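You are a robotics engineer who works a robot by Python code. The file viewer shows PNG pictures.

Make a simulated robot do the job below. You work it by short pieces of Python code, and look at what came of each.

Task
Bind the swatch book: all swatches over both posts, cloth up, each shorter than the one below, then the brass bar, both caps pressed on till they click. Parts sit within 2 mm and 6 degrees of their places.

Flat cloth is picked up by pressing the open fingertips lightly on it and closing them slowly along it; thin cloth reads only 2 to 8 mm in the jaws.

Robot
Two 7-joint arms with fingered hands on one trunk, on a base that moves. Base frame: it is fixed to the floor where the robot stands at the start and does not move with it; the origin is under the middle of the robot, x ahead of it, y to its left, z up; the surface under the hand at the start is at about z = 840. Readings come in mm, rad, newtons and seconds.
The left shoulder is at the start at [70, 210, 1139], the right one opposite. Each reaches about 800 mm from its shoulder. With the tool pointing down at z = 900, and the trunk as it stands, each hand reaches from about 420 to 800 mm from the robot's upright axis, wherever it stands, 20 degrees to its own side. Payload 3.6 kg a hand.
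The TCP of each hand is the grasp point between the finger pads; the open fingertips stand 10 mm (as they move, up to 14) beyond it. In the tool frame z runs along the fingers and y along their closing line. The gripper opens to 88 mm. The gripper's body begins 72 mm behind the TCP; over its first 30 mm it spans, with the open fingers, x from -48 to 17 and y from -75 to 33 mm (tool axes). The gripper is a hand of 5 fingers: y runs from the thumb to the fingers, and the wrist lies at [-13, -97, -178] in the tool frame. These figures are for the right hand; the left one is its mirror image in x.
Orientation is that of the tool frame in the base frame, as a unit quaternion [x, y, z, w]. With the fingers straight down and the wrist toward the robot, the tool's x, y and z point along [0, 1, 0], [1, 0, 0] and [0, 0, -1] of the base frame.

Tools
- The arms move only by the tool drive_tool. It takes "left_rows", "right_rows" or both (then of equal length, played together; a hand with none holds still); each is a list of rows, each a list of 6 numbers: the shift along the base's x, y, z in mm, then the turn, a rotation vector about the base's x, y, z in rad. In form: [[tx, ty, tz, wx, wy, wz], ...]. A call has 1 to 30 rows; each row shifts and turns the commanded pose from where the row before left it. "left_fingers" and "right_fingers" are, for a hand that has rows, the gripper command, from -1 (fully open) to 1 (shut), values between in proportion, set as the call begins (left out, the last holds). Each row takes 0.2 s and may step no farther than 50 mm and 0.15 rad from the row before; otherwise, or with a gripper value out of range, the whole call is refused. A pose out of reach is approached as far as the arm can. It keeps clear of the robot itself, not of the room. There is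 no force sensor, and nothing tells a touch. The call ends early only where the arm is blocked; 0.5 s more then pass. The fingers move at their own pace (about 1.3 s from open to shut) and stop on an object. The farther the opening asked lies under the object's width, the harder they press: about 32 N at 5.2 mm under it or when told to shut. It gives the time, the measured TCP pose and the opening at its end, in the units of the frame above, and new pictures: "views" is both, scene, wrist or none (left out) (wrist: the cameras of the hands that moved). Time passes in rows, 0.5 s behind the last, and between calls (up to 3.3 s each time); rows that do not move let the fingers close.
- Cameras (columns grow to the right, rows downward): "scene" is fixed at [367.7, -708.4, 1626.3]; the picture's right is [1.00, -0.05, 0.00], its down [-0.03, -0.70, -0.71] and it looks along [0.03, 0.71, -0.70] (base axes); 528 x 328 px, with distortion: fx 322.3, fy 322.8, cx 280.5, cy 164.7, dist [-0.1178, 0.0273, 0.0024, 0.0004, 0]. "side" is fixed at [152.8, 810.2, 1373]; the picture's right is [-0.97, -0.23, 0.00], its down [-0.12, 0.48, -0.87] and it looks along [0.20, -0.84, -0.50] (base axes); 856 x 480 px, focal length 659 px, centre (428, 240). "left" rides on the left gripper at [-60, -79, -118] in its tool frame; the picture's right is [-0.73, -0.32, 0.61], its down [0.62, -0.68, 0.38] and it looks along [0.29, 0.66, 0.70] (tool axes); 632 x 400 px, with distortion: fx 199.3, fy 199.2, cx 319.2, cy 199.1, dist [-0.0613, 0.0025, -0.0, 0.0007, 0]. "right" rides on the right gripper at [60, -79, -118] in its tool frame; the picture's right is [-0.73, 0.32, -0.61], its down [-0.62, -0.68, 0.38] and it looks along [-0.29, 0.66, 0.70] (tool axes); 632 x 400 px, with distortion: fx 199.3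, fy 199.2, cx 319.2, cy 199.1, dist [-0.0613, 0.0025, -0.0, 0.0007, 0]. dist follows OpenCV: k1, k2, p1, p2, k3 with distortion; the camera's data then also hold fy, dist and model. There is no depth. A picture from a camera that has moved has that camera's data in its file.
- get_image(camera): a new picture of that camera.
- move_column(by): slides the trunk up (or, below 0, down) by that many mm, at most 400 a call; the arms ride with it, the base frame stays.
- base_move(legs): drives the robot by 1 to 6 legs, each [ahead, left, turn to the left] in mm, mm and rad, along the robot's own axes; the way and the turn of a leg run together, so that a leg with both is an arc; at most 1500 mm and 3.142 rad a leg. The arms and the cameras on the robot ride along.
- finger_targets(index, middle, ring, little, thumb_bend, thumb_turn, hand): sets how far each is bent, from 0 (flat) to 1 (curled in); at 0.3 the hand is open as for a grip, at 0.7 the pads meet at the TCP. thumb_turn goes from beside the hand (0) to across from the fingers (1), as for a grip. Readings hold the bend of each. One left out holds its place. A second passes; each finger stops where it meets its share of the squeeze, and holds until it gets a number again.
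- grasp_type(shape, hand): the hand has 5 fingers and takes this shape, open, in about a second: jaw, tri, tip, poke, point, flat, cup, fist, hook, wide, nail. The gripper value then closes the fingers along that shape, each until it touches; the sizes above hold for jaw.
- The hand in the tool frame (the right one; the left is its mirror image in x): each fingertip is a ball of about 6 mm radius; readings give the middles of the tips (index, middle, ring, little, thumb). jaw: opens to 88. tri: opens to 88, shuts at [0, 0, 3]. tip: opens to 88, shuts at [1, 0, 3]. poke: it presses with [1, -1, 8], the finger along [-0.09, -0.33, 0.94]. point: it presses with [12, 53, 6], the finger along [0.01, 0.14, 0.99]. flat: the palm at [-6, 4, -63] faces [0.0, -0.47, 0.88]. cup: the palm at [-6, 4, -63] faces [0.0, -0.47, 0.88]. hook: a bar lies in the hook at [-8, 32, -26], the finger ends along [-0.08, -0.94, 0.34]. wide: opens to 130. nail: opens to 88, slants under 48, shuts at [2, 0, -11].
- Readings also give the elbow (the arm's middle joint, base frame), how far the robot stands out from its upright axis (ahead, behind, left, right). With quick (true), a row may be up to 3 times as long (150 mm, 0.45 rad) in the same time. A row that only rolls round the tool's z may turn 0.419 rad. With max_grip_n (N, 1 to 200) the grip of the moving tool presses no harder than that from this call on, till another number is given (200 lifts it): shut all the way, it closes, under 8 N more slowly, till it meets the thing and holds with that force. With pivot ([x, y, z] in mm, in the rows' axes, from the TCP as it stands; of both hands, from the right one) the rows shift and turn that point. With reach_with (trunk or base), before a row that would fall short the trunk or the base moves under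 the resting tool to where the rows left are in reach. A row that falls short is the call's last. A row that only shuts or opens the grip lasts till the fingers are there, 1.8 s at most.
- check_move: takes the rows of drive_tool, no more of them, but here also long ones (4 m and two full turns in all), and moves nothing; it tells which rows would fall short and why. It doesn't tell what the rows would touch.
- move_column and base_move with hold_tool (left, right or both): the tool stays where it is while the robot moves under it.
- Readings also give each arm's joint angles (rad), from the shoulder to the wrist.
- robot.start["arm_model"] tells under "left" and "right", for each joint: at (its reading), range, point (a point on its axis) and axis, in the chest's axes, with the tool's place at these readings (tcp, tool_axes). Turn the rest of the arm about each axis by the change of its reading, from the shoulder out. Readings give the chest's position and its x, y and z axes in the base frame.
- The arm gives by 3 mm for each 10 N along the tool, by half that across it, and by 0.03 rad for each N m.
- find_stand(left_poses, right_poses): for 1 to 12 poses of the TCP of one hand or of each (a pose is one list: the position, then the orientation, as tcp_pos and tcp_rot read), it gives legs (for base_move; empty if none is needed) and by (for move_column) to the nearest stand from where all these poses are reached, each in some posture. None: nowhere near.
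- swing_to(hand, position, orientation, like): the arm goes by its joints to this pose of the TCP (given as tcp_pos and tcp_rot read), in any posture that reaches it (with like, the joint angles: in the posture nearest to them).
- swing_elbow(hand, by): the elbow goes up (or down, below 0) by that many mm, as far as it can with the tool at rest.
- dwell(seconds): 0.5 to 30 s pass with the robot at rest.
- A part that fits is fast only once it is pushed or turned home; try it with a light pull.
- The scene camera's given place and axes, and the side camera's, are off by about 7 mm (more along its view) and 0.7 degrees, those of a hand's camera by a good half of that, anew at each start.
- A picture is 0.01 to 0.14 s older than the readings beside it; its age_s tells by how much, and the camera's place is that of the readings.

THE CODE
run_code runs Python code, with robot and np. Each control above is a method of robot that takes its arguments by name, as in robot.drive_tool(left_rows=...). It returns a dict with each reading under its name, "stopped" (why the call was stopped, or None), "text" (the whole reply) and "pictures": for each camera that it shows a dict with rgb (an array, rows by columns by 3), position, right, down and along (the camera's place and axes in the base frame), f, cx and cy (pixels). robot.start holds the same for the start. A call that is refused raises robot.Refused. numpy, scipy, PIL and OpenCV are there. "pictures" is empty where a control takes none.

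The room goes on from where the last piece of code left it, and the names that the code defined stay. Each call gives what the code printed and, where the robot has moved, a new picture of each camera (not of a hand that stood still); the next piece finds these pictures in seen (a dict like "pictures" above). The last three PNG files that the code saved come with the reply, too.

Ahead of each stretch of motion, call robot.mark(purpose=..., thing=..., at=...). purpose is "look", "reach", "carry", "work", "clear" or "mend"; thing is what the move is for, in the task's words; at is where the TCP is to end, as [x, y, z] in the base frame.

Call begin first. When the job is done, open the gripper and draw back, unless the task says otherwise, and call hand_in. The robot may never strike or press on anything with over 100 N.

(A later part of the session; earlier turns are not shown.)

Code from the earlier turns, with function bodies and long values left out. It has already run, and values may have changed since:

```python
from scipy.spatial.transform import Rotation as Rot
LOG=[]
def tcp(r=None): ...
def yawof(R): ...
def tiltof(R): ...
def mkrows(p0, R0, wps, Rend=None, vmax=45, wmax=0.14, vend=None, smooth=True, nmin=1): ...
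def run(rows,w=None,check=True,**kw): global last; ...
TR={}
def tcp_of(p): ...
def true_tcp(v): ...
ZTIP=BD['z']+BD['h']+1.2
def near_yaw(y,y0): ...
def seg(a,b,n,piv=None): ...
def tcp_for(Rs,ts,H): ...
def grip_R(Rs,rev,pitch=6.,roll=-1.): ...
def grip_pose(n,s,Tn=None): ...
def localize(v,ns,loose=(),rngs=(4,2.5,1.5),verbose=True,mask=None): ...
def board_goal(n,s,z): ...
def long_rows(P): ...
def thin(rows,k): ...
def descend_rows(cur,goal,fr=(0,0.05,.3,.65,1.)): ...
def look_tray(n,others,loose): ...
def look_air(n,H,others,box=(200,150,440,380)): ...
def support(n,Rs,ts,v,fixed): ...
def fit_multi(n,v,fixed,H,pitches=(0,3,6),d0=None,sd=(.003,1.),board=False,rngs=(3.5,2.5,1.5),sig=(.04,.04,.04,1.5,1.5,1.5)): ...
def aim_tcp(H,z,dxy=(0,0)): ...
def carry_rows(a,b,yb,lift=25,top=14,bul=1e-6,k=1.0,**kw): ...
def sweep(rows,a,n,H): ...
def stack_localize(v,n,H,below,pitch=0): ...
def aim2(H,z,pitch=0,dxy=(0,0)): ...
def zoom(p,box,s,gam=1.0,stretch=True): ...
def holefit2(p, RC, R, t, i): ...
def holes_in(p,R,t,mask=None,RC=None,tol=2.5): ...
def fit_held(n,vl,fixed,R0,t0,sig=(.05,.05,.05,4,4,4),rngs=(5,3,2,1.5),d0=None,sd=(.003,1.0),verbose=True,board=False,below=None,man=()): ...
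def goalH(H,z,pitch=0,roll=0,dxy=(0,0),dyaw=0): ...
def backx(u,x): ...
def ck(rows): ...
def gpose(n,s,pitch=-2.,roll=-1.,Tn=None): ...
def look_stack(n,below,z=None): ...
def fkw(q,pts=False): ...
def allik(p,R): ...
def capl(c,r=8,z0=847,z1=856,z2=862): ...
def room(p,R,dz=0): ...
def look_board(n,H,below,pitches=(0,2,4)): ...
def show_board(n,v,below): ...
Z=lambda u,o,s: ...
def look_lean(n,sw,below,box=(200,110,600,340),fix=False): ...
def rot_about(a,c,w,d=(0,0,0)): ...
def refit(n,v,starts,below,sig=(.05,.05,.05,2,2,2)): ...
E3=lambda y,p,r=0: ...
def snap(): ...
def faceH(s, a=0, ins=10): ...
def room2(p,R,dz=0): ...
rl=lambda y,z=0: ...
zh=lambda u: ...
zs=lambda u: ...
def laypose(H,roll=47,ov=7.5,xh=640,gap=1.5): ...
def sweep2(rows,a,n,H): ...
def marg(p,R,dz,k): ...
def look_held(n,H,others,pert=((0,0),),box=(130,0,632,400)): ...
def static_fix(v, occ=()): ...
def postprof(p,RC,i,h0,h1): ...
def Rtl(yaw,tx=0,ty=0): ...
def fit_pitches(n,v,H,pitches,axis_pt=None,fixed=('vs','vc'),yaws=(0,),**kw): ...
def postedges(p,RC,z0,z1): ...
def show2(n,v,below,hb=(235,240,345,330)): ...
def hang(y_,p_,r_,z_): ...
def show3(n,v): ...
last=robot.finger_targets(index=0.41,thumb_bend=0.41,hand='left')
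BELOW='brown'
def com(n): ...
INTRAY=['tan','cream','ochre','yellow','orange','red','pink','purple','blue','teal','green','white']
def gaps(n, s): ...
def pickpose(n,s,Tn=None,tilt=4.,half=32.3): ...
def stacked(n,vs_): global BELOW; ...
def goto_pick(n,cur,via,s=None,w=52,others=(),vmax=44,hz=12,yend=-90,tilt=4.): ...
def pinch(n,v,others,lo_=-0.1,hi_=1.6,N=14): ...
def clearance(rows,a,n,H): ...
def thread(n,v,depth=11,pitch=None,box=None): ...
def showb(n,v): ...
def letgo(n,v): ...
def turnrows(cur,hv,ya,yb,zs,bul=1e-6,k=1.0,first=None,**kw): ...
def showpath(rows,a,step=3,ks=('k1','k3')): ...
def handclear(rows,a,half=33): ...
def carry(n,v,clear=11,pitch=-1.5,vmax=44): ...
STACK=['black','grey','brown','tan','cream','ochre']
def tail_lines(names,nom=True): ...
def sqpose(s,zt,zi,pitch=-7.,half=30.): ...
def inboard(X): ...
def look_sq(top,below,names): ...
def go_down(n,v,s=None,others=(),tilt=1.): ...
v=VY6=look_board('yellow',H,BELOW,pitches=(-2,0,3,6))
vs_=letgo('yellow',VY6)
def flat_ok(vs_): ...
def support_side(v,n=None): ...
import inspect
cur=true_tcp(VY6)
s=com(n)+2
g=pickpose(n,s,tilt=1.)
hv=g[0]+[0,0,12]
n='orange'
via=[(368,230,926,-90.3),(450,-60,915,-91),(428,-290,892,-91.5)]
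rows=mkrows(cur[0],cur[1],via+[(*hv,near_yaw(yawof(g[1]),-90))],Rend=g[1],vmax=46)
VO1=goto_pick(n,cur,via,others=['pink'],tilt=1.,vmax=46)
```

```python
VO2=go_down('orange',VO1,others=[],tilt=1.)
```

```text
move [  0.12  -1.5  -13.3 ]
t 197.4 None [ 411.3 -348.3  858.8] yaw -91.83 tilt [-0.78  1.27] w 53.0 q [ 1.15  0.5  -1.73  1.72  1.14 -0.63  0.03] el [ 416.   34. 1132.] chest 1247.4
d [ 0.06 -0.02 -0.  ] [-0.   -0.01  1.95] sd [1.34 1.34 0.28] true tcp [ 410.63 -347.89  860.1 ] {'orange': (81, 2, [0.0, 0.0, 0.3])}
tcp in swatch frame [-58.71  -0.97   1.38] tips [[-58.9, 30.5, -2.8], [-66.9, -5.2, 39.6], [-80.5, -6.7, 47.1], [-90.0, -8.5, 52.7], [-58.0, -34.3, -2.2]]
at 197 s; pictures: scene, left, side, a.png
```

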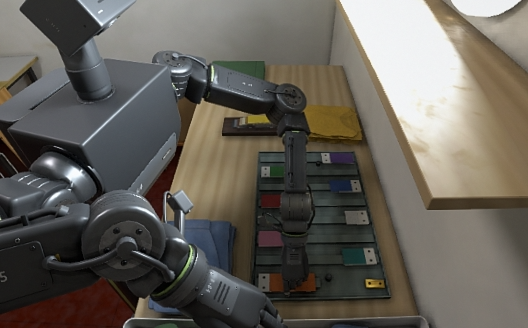

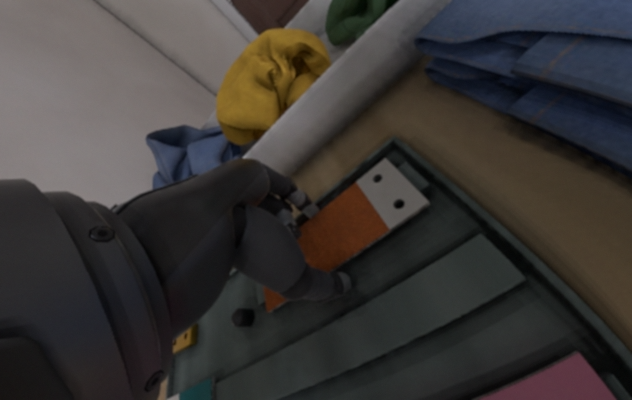

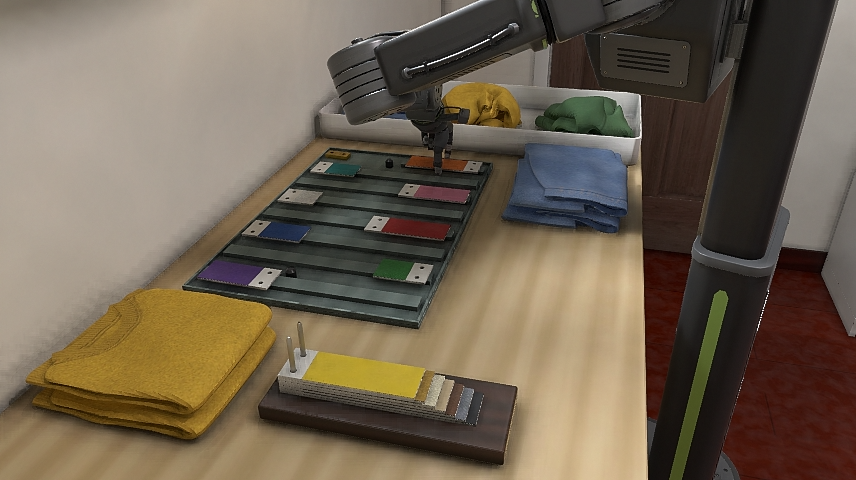

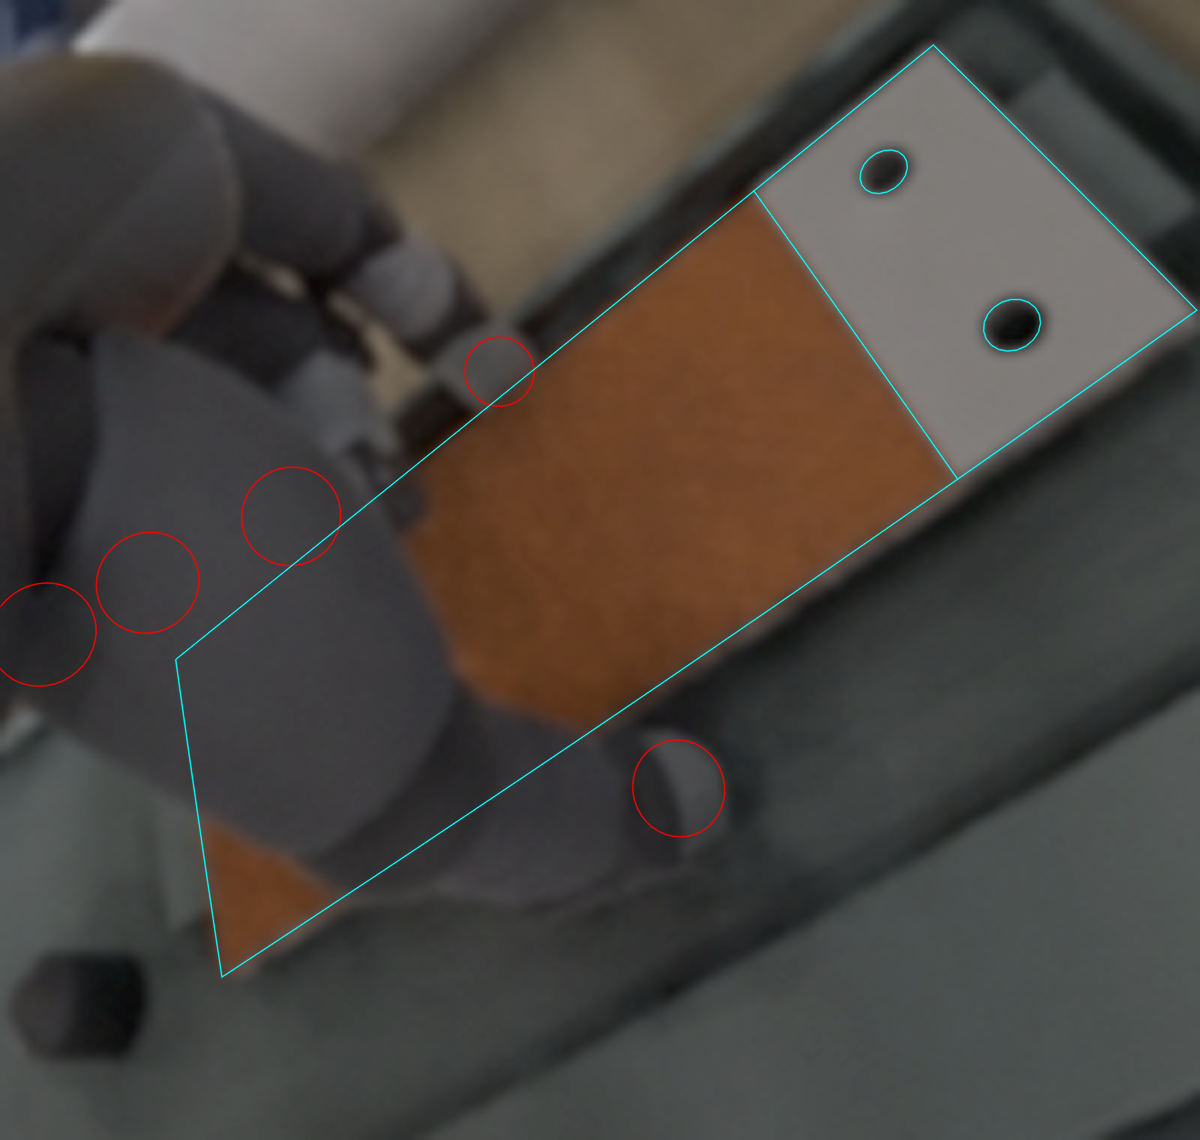

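```python
VO3=pinch('orange',VO2,[])
n='orange'; H=VO3['H']; cur=true_tcp(VO3)
g=goalH(H,ZTIP+3+11,pitch=-1)
print(g[0],yawof(g[1]),np.degrees(tiltof(g[1])))
for bul,k in ((1e-6,1.0),(30,1.0),(1e-6,.7)):
    rows=carry_rows(cur,g,90,lift=22,top=8,wmax=0.145,bul=bul,k=k)
    print(bul,k,len(rows),clearance(rows,cur,n,H),ck(rows+[[0,0,-30,0,0,0]]) if len(rows)<30 else ck(rows[:30]))
rows=carry_rows(cur,g,90,lift=22,top=8,wmax=0.145)
showpath(rows,cur,3)
```

```text
t 198.5 None [ 411.3 -348.2  858.8] yaw -91.83 tilt [-0.78  1.27] w 41.5 q [ 1.15  0.5  -1.73  1.72  1.14 -0.63  0.03] el [ 416.   34. 1132.] chest 1247.4
[[0.2, 27.6, 4.0], [7.4, -3.2, -43.1], [20.8, -5.9, -48.8], [30.8, -6.8, -53.8], [0.1, -27.8, 2.8]]
d [ 0.02  0.06 -0.  ] [-0.03 -0.21  1.86] sd [1.34 1.34 0.24] true tcp [ 410.7  -348.16  859.9 ] {'orange': (80, 2, [0.1, 0.8, 0.7])}
tcp in swatch frame [-58.7    0.83   1.17] tips [[-58.3, 28.5, -2.5], [-67.1, -2.7, 44.1], [-80.6, -5.3, 49.5], [-90.7, -6.0, 54.2], [-59.2, -26.9, -2.0]]
orange t [ 352.03 -346.53  858.55] yaw 179.16 head up -0.07 roll 0.12 sd [0.31 0.12 0.15 0.04 0.16 0.21] n [(92, 2)] med 0.26
[[-58.3, 28.4, -2.5], [-59.3, -27.0, -1.8]]
[374.94 296.93 951.23] 87.65773863430965 [ 0.53 -0.27  0.  ]
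1e-06 1.0 25 (11.0, array([375., 297., 951.])) OK
30 1.0 25 (11.0, array([375., 297., 951.])) OK
1e-06 0.7 25 (11.0, array([375., 297., 951.])) OK
[ 430. -312.  905.] -79 ['k3 psi -2.62..-0.70 best 0.62 q [ 1.2  0.6 -1.6  1.9  1.  -0.8  0.3] el [ 413.   73. 1143.]']
[ 461. -239.  924.] -55 ['k3 psi -2.53..-0.87 best 0.43 q [ 1.   0.9 -1.4  2.1  0.7 -1.   0.7] el [ 381.  138. 1132.]']
[ 482. -149.  944.] -31 ['k1 psi -0.87..-0.70 best 0.09 q [-1.1  2.5  0.4  2.2  0.4 -0.7  2. ] el [ 408.  102. 1346.]', 'k3 psi -2.18..-0.96 best 0.27 q [ 1.   1.1 -1.4  2.2  0.6 -1.1  1.1] el [ 350.  197. 1160.]']
[489. -50. 959.] -7 ['k1 psi -1.13..-0.52 best 0.17 q [-0.9  2.1  0.3  2.3  0.5 -0.9  1.9] el [ 357.  195. 1326.]', 'k3 psi -1.92..-1.22 best 0.17 q [ 0.8  1.3 -1.2  2.3  0.6 -1.2  1.4] el [ 302.  247. 1187.]']
[481.  50. 959.] 17 ['k1 psi -1.31..-0.35 best 0.13 q [-0.6  1.6  0.2  2.4  0.6 -1.2  1.7] el [ 264.  275. 1250.]', 'k3 psi -1.66..0.87 best 0.13 q [-0.1  1.5 -0.4  2.4  0.5 -1.3  1.7] el [ 254.  279. 1229.]']
[456. 145. 959.] 41 ['k1 psi -1.40..-0.17 best 0.15 q [ 0.5  1.8 -1.1  2.4  0.6 -1.3  2. ] el [ 222.  288. 1289.]', 'k3 psi 0.35..1.31 best 0.15 q [ 2.  -0.1  2.4  2.4 -0.3 -0.7 -2. ] el [ 408.  -98. 1358.]']
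[418. 229. 959.] 65 ['k1 psi -1.22..-0.17 best 0.21 q [ 0.4  2.  -1.1  2.3  0.7 -1.2  2.3] el [ 207.  281. 1342.]', 'k3 psi -0.52..2.27 best 0.21 q [ 2.1  0.2  2.3  2.3 -0.1 -0.5 -2.1] el [ 412.   -3. 1384.]']
[378. 292. 957.] 86 ['k1 psi -1.13..0.17 best 0.30 q [ 0.3  2.1 -1.2  2.2  0.9 -1.1  2.5] el [ 201.  272. 1368.]', 'k3 psi -0.35..2.36 best 0.30 q [ 2.1  0.4  2.3  2.2  0.  -0.3 -2.1] el [ 410.   45. 1380.]']
[375. 297. 951.] 88 ['k1 psi -1.13..0.26 best 0.32 q [ 0.2  2.1 -1.1  2.2  0.9 -1.1  2.6] el [ 216.  265. 1375.]', 'k3 psi -0.35..2.36 best 0.32 q [ 2.   0.3  2.2  2.2 -0.1 -0.3 -1.8] el [ 419.   35. 1362.]']
at 198 s; pictures: scene, left, side, a.png
```

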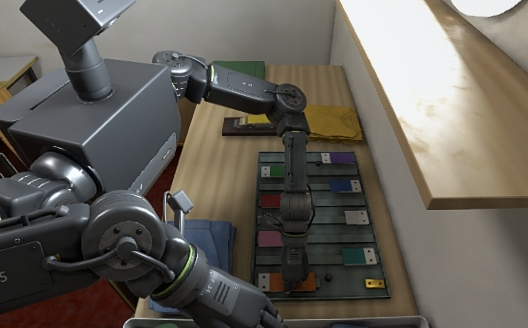

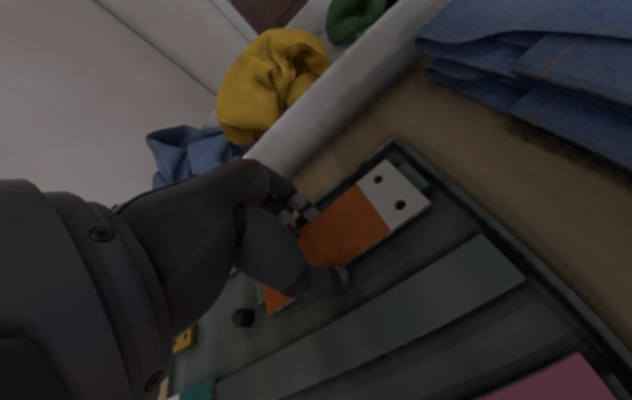

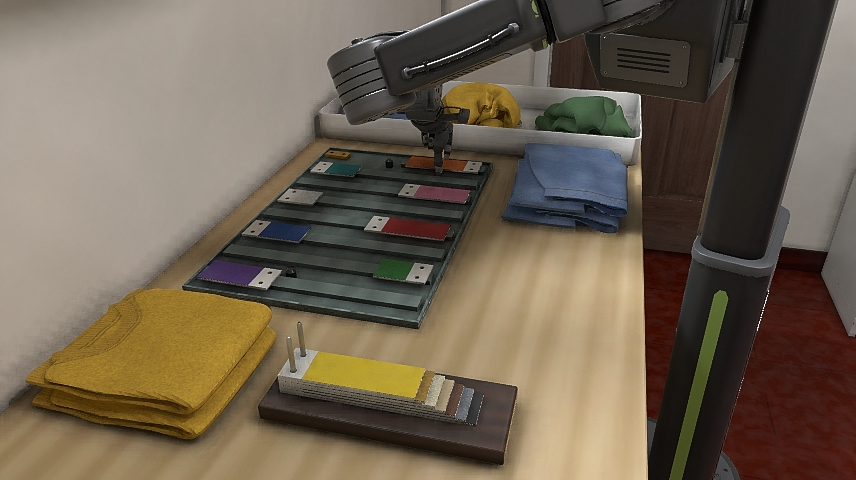

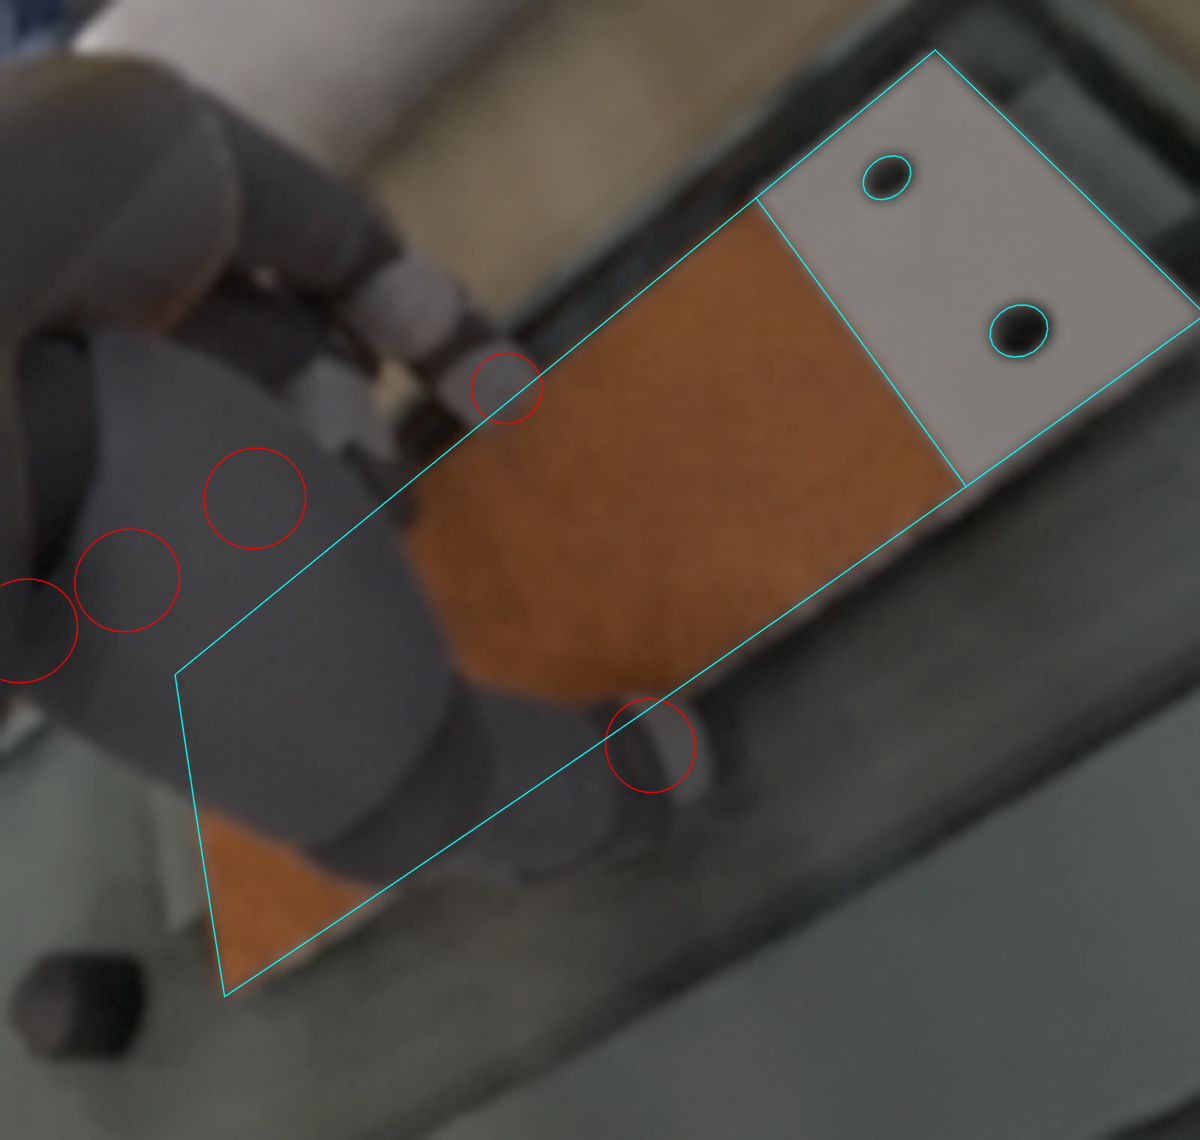

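```python
def carryR(n,v,bul=25,clear=11,pitch=-1,k=1.0):
    H=v['H']; cur=true_tcp(v); g=goalH(H,ZTIP+3+clear,pitch=pitch)
    rows=carry_rows(cur,g,90,lift=22,top=8,wmax=0.145,bul=bul,k=k)
    print(len(rows),clearance(rows,cur,n,H),ck(rows+[[0,0,-30,0,0,0]]))
    if n in INTRAY: INTRAY.remove(n)
    robot.mark(purpose='carry',thing=n+' swatch',at=[float(x) for x in g[0]])
    run(rows); print(last['left_fingertips'])
    v=look_board(n,H,BELOW,pitches=(-9,-6,-3,0,3)); showb(n,v); return v
VO4=carryR('orange',VO3)
```

```text
25 (11.0, array([375., 297., 951.])) OK
t 204.1 None [374.5 298.8 950.9] yaw 87.59 tilt [ 0.8  -0.25] w 40.8 q [ 0.68  2.   -1.44  2.19  0.85 -1.25  2.43] el [ 169.  289. 1331.] chest 1249.9
[[0.7, 26.7, 3.5], [7.4, -1.3, -48.8], [20.5, -3.6, -54.5], [31.4, -5.0, -58.8], [0.0, -28.1, 2.4]]
orange score 234 (start 3) t [435.74 293.68 947.25] yaw -2.37 head up -1.74 roll -0.24 d [ 0.04 -0.1  -0.02] [ 1.49 -0.57  1.12]
   tcp in swatch frame [-58.83   0.98   1.6 ] pitch in hand -1.80 tips [[-59.3, 27.7, -1.4], [-67.8, -1.2, 50.1], [-81.1, -3.6, 55.3], [-92.1, -5.0, 59.3], [-58.9, -27.1, -1.4]]
   off aim [ 2.15 -1.22] height of underside over tips 9.3 yaw err -1.13
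at 204 s; pictures: scene, left, side, a.png
```

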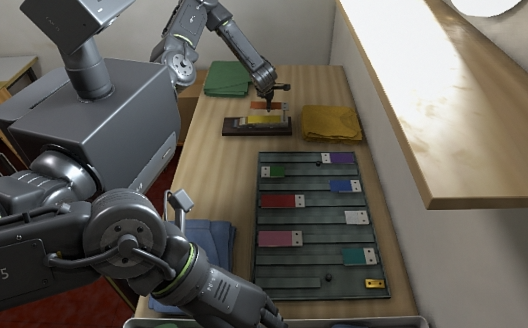

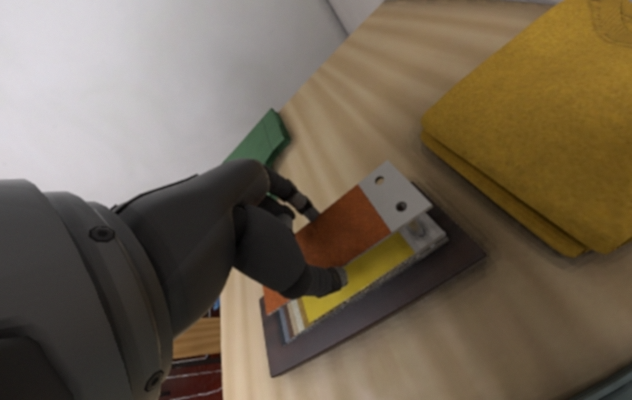

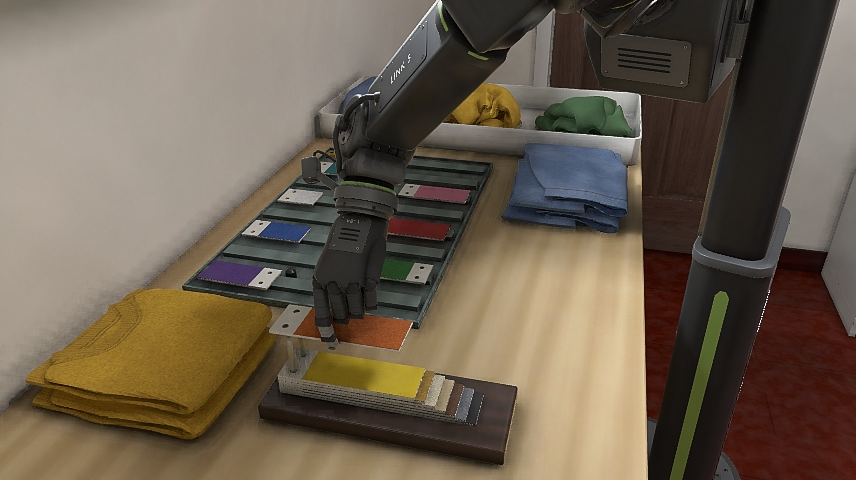

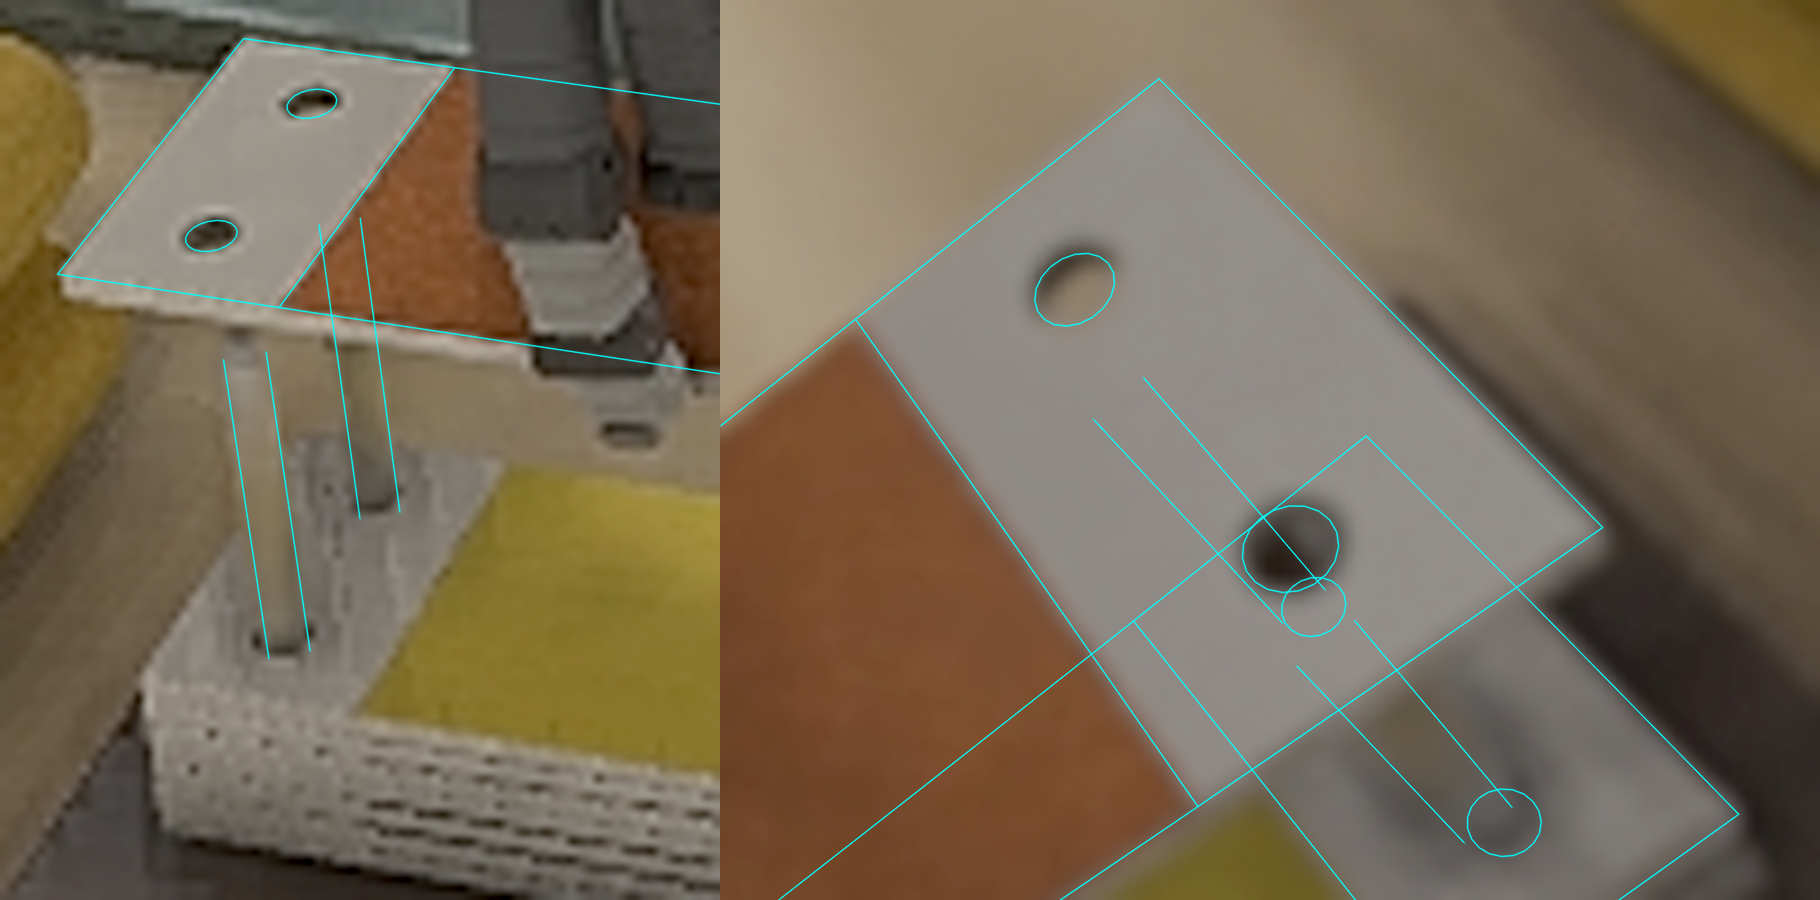

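```python
VO5=thread('orange',VO4)
```

```text
move [ -2.2    0.06 -20.31] [ 0.   -0.    1.13]
t 205.9 None [373.4 298.6 929.4] yaw 88.62 tilt [0.92 0.1 ] w 40.9 q [ 0.67  1.95 -1.47  2.16  0.82 -1.24  2.49] el [ 177.  292. 1320.] chest 1249.9
[[0.7, 26.7, 3.5], [7.4, -1.3, -48.8], [20.5, -3.6, -54.5], [31.4, -5.0, -58.8], [0.0, -28.1, 2.4]]
orange score 183 (start 6) t [433.93 295.67 926.55] yaw -1.58 head up -1.97 roll -0.68 d [ 0.11 -0.01 -0.04] [0.66 0.39 0.48]
   tcp in swatch frame [-58.89   1.07   1.6 ] pitch in hand -1.81 tips [[-59.5, 27.9, -1.2], [-67.8, -1.5, 50.1], [-81.1, -4.0, 55.3], [-92.1, -5.5, 59.2], [-58.8, -27.0, -1.5]]
   off aim [0.33 0.76] height of underside over tips -11.4 yaw err -0.34
at 206 s; pictures: scene, left, side, a.png
```

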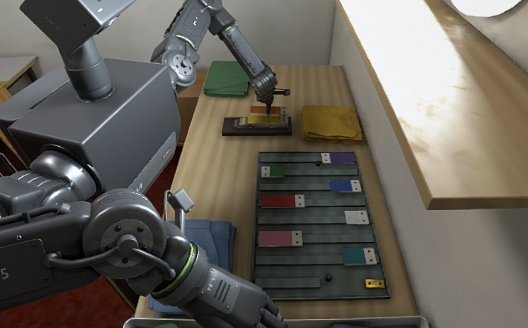

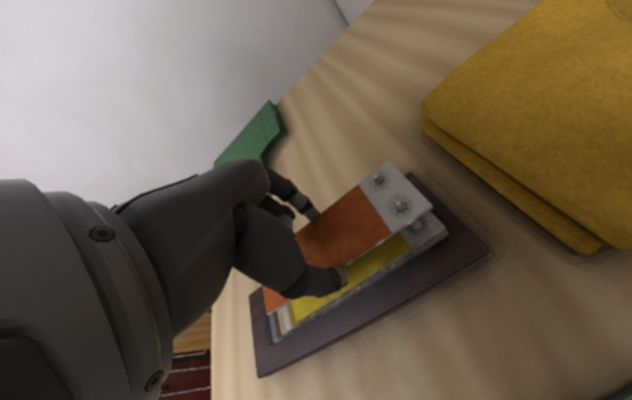

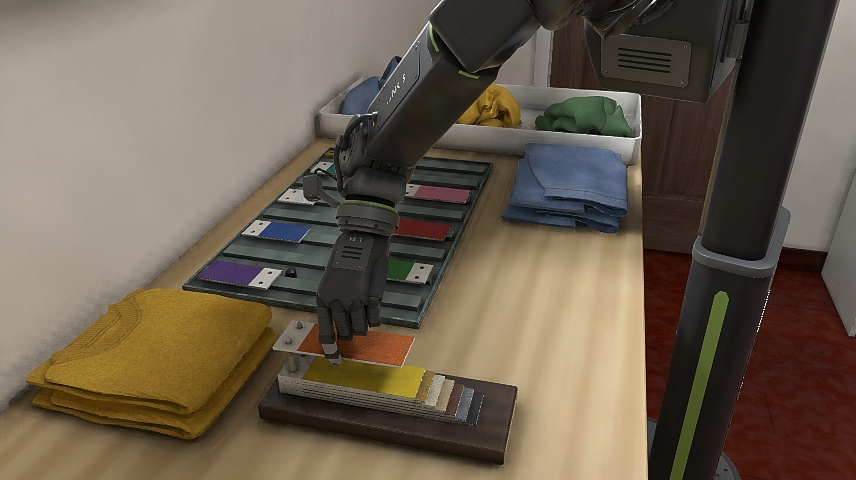

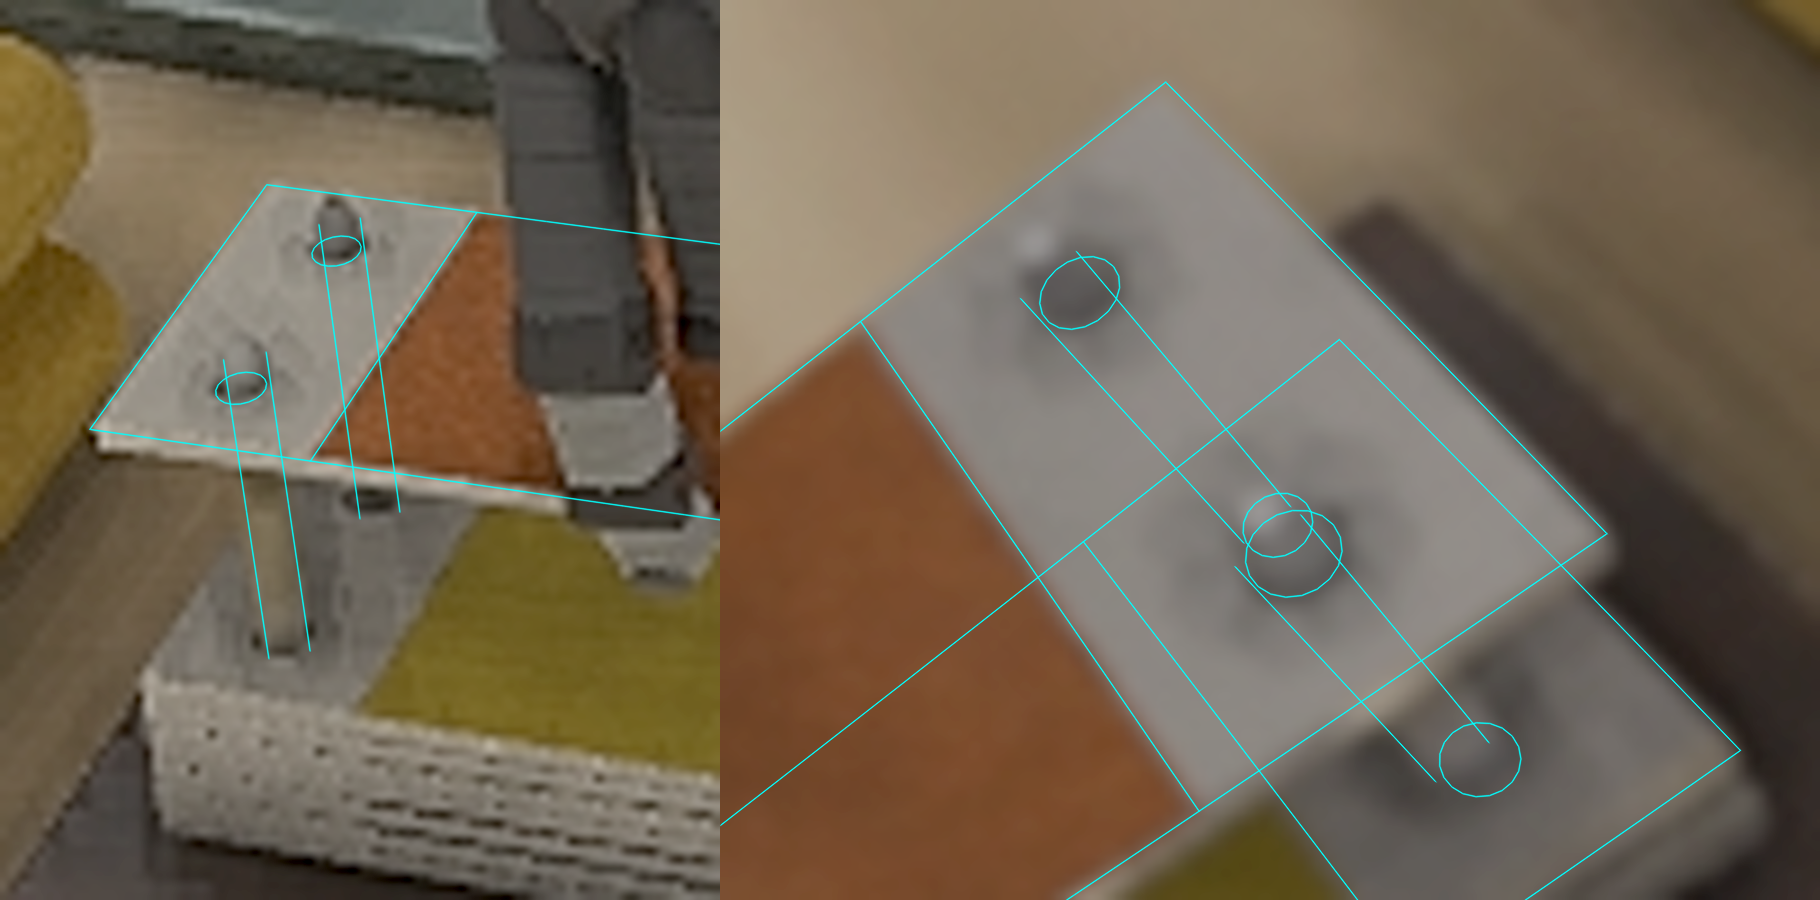

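```python
vs_=letgo('orange',VO5)
```

```text
t 207.4 None [373.1 297.5 928.5] yaw 88.62 tilt [0.8 0.1] w 54.1 q [ 0.67  1.95 -1.47  2.16  0.82 -1.24  2.49] el [ 177.  292. 1320.] chest 1249.9
orange t [434.34 293.32 888.39] yaw -0.70 head up -0.01 roll 0.10 sd [0.16 0.16 0.28 0.18 0.36 0.25] n [(145, 0)] med 0.29
at 207 s; pictures: scene, left, side, a.png
```

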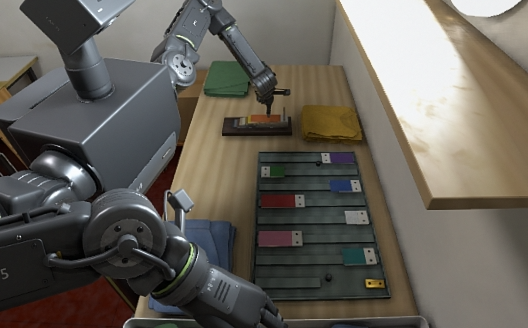

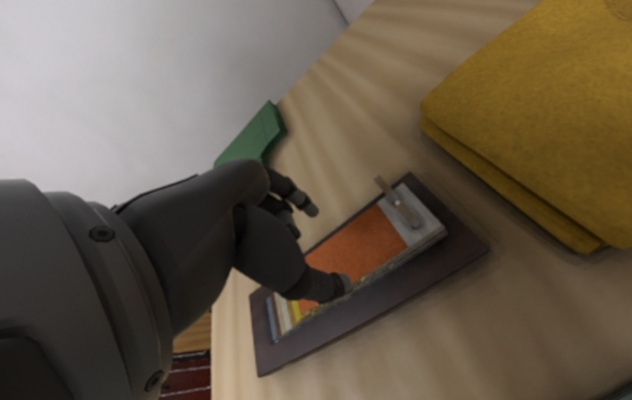

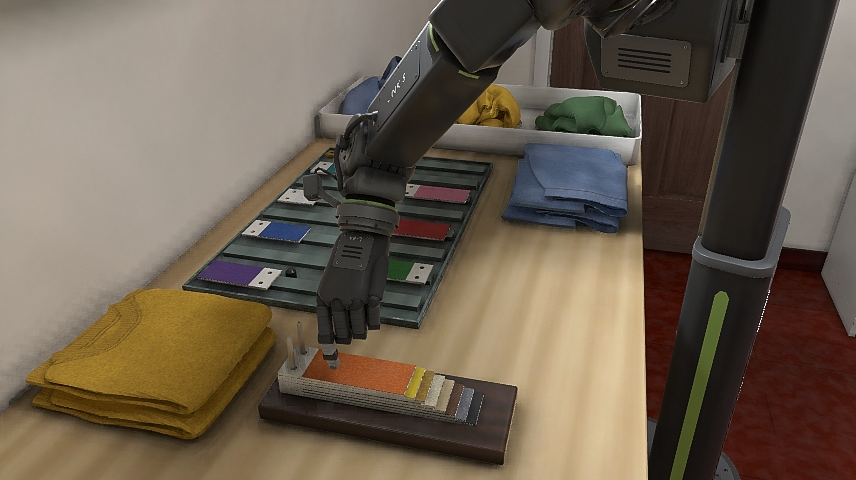

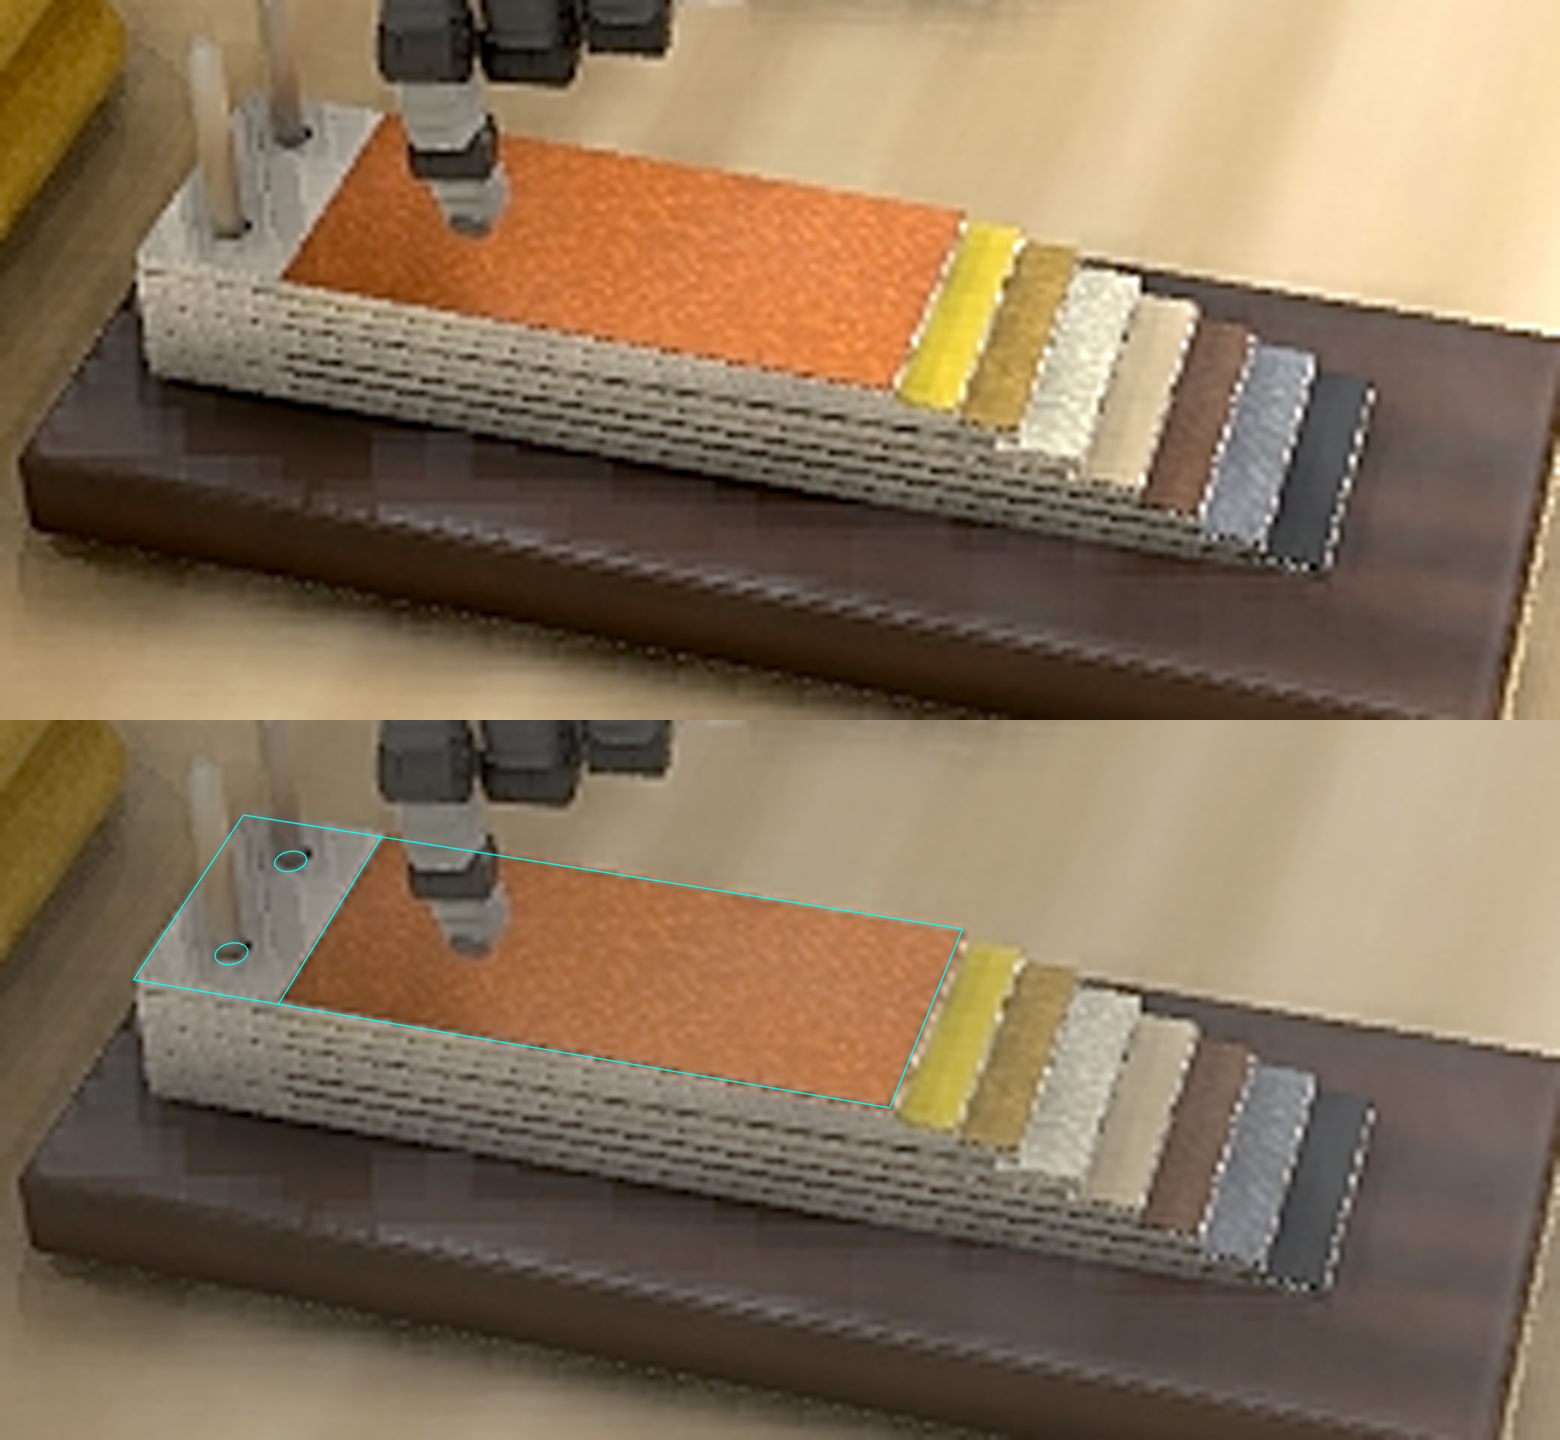

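```python
stacked('orange',vs_); STACK.append('orange')
def cur_after(v):
    p,R=true_tcp(v); p0,R0=tcp_of(v); p1,R1=tcp()
    return p+(p1-p0)*0.6, R1@R0.T@R
cur=cur_after(VO5); print(cur[0],true_tcp(VO5)[0])
n='red'; CURN=n; s=com(n)+2; print(s,gaps(n,s))
g=pickpose(n,s,tilt=1.); hv=(g[0]+[0,0,12],g[1]); print(hv[0])
for bul in (1e-6,25):
    rows=turnrows(cur,hv,90,-90,[948,942,928,910,890],k=0.9,first=(380,268,942,81),wmax=0.148,bul=bul)
    print(len(rows),handclear(rows,cur),ck(rows+[[0,0,-12,0,0,0]]))
showpath(rows,cur,3)
```

```text
[374.33 298.09 929.46] [375.18 298.38 930.17]
53.64999999999999 [30.0, 30.0]
[408.59 -84.78 871.72]
24 (9.9, array([410., 237., 947.])) OK
24 (6.7, array([411., 241., 947.])) OK
[398. 248. 946.] 71 ['k1 psi -1.13..0.17 best 0.23 q [ 0.3  2.  -1.1  2.3  0.7 -1.2  2.5] el [ 209.  279. 1346.]', 'k3 psi -0.44..2.36 best 0.23 q [ 2.   0.2  2.3  2.3 -0.1 -0.5 -2. ] el [ 423.    1. 1359.]']
[450. 209. 948.] 46 ['k1 psi -1.57..-0.17 best 0.26 q [ 0.7  1.9 -1.4  2.3  0.6 -1.1  2. ] el [ 192.  294. 1299.]', 'k3 psi -1.57..2.18 best 0.26 q [ 1.9  0.1  2.3  2.3 -0.4 -0.7 -1.9] el [ 428.  -53. 1333.]']
[484. 153. 942.] 22 ['k1 psi -1.66..-0.09 best 0.29 q [ 1.8  1.8 -2.2  2.2  0.6 -1.1  1.4] el [ 176.  300. 1219.]', 'k3 psi -2.09..1.83 best 0.29 q [ 1.8 -0.   2.3  2.2 -0.5 -1.  -2. ] el [ 424.  -90. 1312.]']
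[500.  92. 930.] -2 ['k1 psi -1.40..-0.17 best 0.32 q [ 1.7  1.7 -2.2  2.2  0.6 -0.8  1.2] el [ 215.  293. 1232.]', 'k3 psi -2.36..1.48 best 0.32 q [-0.7  1.1  0.4  2.2  0.7 -1.1  0.8] el [ 170.  279. 1134.]']
[494.  31. 915.] -27 ['k1 psi -1.22..-0.17 best 0.35 q [-0.   1.6 -0.6  2.2  0.7 -0.6  0.9] el [ 253.  280. 1241.]', 'k3 psi -2.53..1.13 best 0.35 q [-0.4  1.   0.2  2.2  0.8 -1.   0.3] el [ 177.  256. 1090.]']
[473. -23. 898.] -51 ['k1 psi -1.05..-0.17 best 0.24 q [-0.9  2.2 -0.   2.1 -0.5 -0.2  2.2] el [ 359.  191. 1330.]', 'k3 psi -2.44..0.96 best 0.39 q [-0.3  1.   0.   2.1  1.1 -1.  -0.1] el [ 198.  247. 1083.]']
[437. -65. 882.] -75 ['k1 psi -0.79..-0.26 best 0.09 q [-1.1  2.4  0.   2.1 -1.5 -0.3  2.9] el [ 398.  134. 1332.]', 'k3 psi -2.36..0.87 best 0.43 q [-0.1  1.1 -0.3  2.1  1.3 -0.9 -0.5] el [ 228.  245. 1094.]']
[409. -85. 872.] -92 ['k3 psi -2.27..-1.05 best 0.44 q [ 0.1  1.1 -0.5  2.1  1.4 -0.9 -0.8] el [ 253.  242. 1107.]']
at 207 s; pictures: scene, side
```

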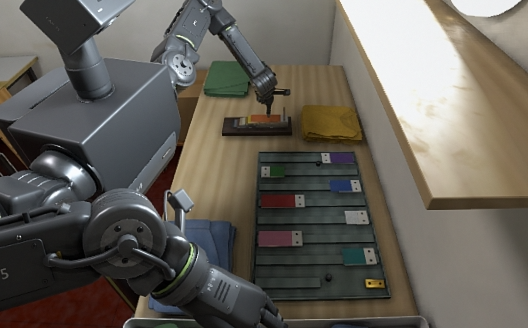

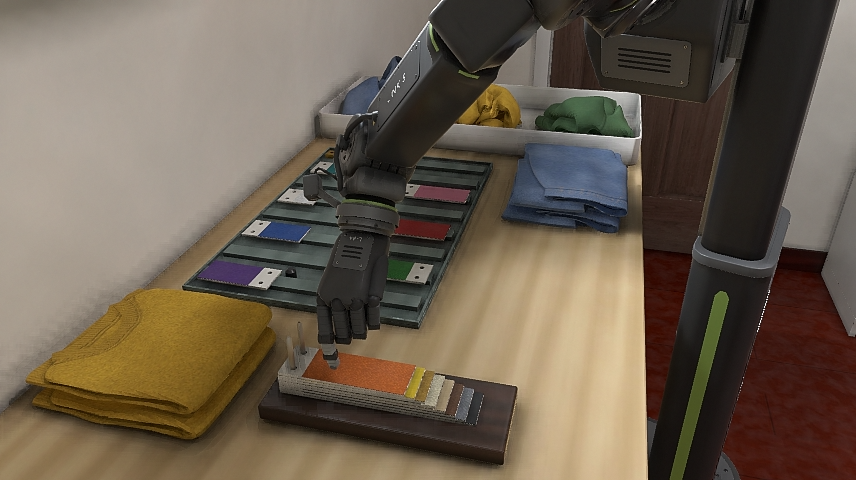

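```python
def backR(n,cur,others=(),first=(378,255,944,82),zs=[950,942,928,910,890],tilt=1.,s=None,k=0.9,bul=1e-6,go=True):
    s=com(n)+2 if s is None else s
    g=pickpose(n,s,tilt=tilt); hv=(g[0]+[0,0,12],g[1])
    rows=turnrows(cur,hv,90,-90,zs,k=k,first=first,wmax=0.148,bul=bul)
    hc=handclear(rows,cur); print(len(rows),hc,ck(rows+[[0,0,-12,0,0,0]]))
    if not go: return rows
    assert hc[0]>8
    robot.mark(purpose='reach',thing=n+' swatch',at=[float(x) for x in g[0]])
    run(rows,w=52)
    return look_tray(n,list(others),(n,))
VR1=backR('red',cur,others=['pink'])
```

```text
24 (21.1, array([406., 226., 949.])) OK
t 212.8 None [405.9 -85.6 872. ] yaw -91.26 tilt [-1.13  1.27] w 52.7 q [ 0.52  1.3  -1.11  2.09  1.54 -0.67 -0.74] el [ 288.  246. 1162.] chest 1247.8
d [-0.    0.04  0.01] [-0.98 -0.16  1.49] sd [0.42 0.91 0.33] true tcp [405.33 -85.31 873.32] {'red': (62, 0, [0.0, 0.9, -0.2]), 'pink': (50, 0, [0.0, -0.0, -0.0])}
tcp in swatch frame [-56.88  -1.68  14.59] tips [[-57.1, -34.7, 11.4], [-49.5, 1.9, 54.0], [-35.0, 5.1, 59.7], [-24.2, 6.3, 65.9], [-57.1, 31.0, 10.7]]
at 213 s; pictures: scene, left, side, a.png
```

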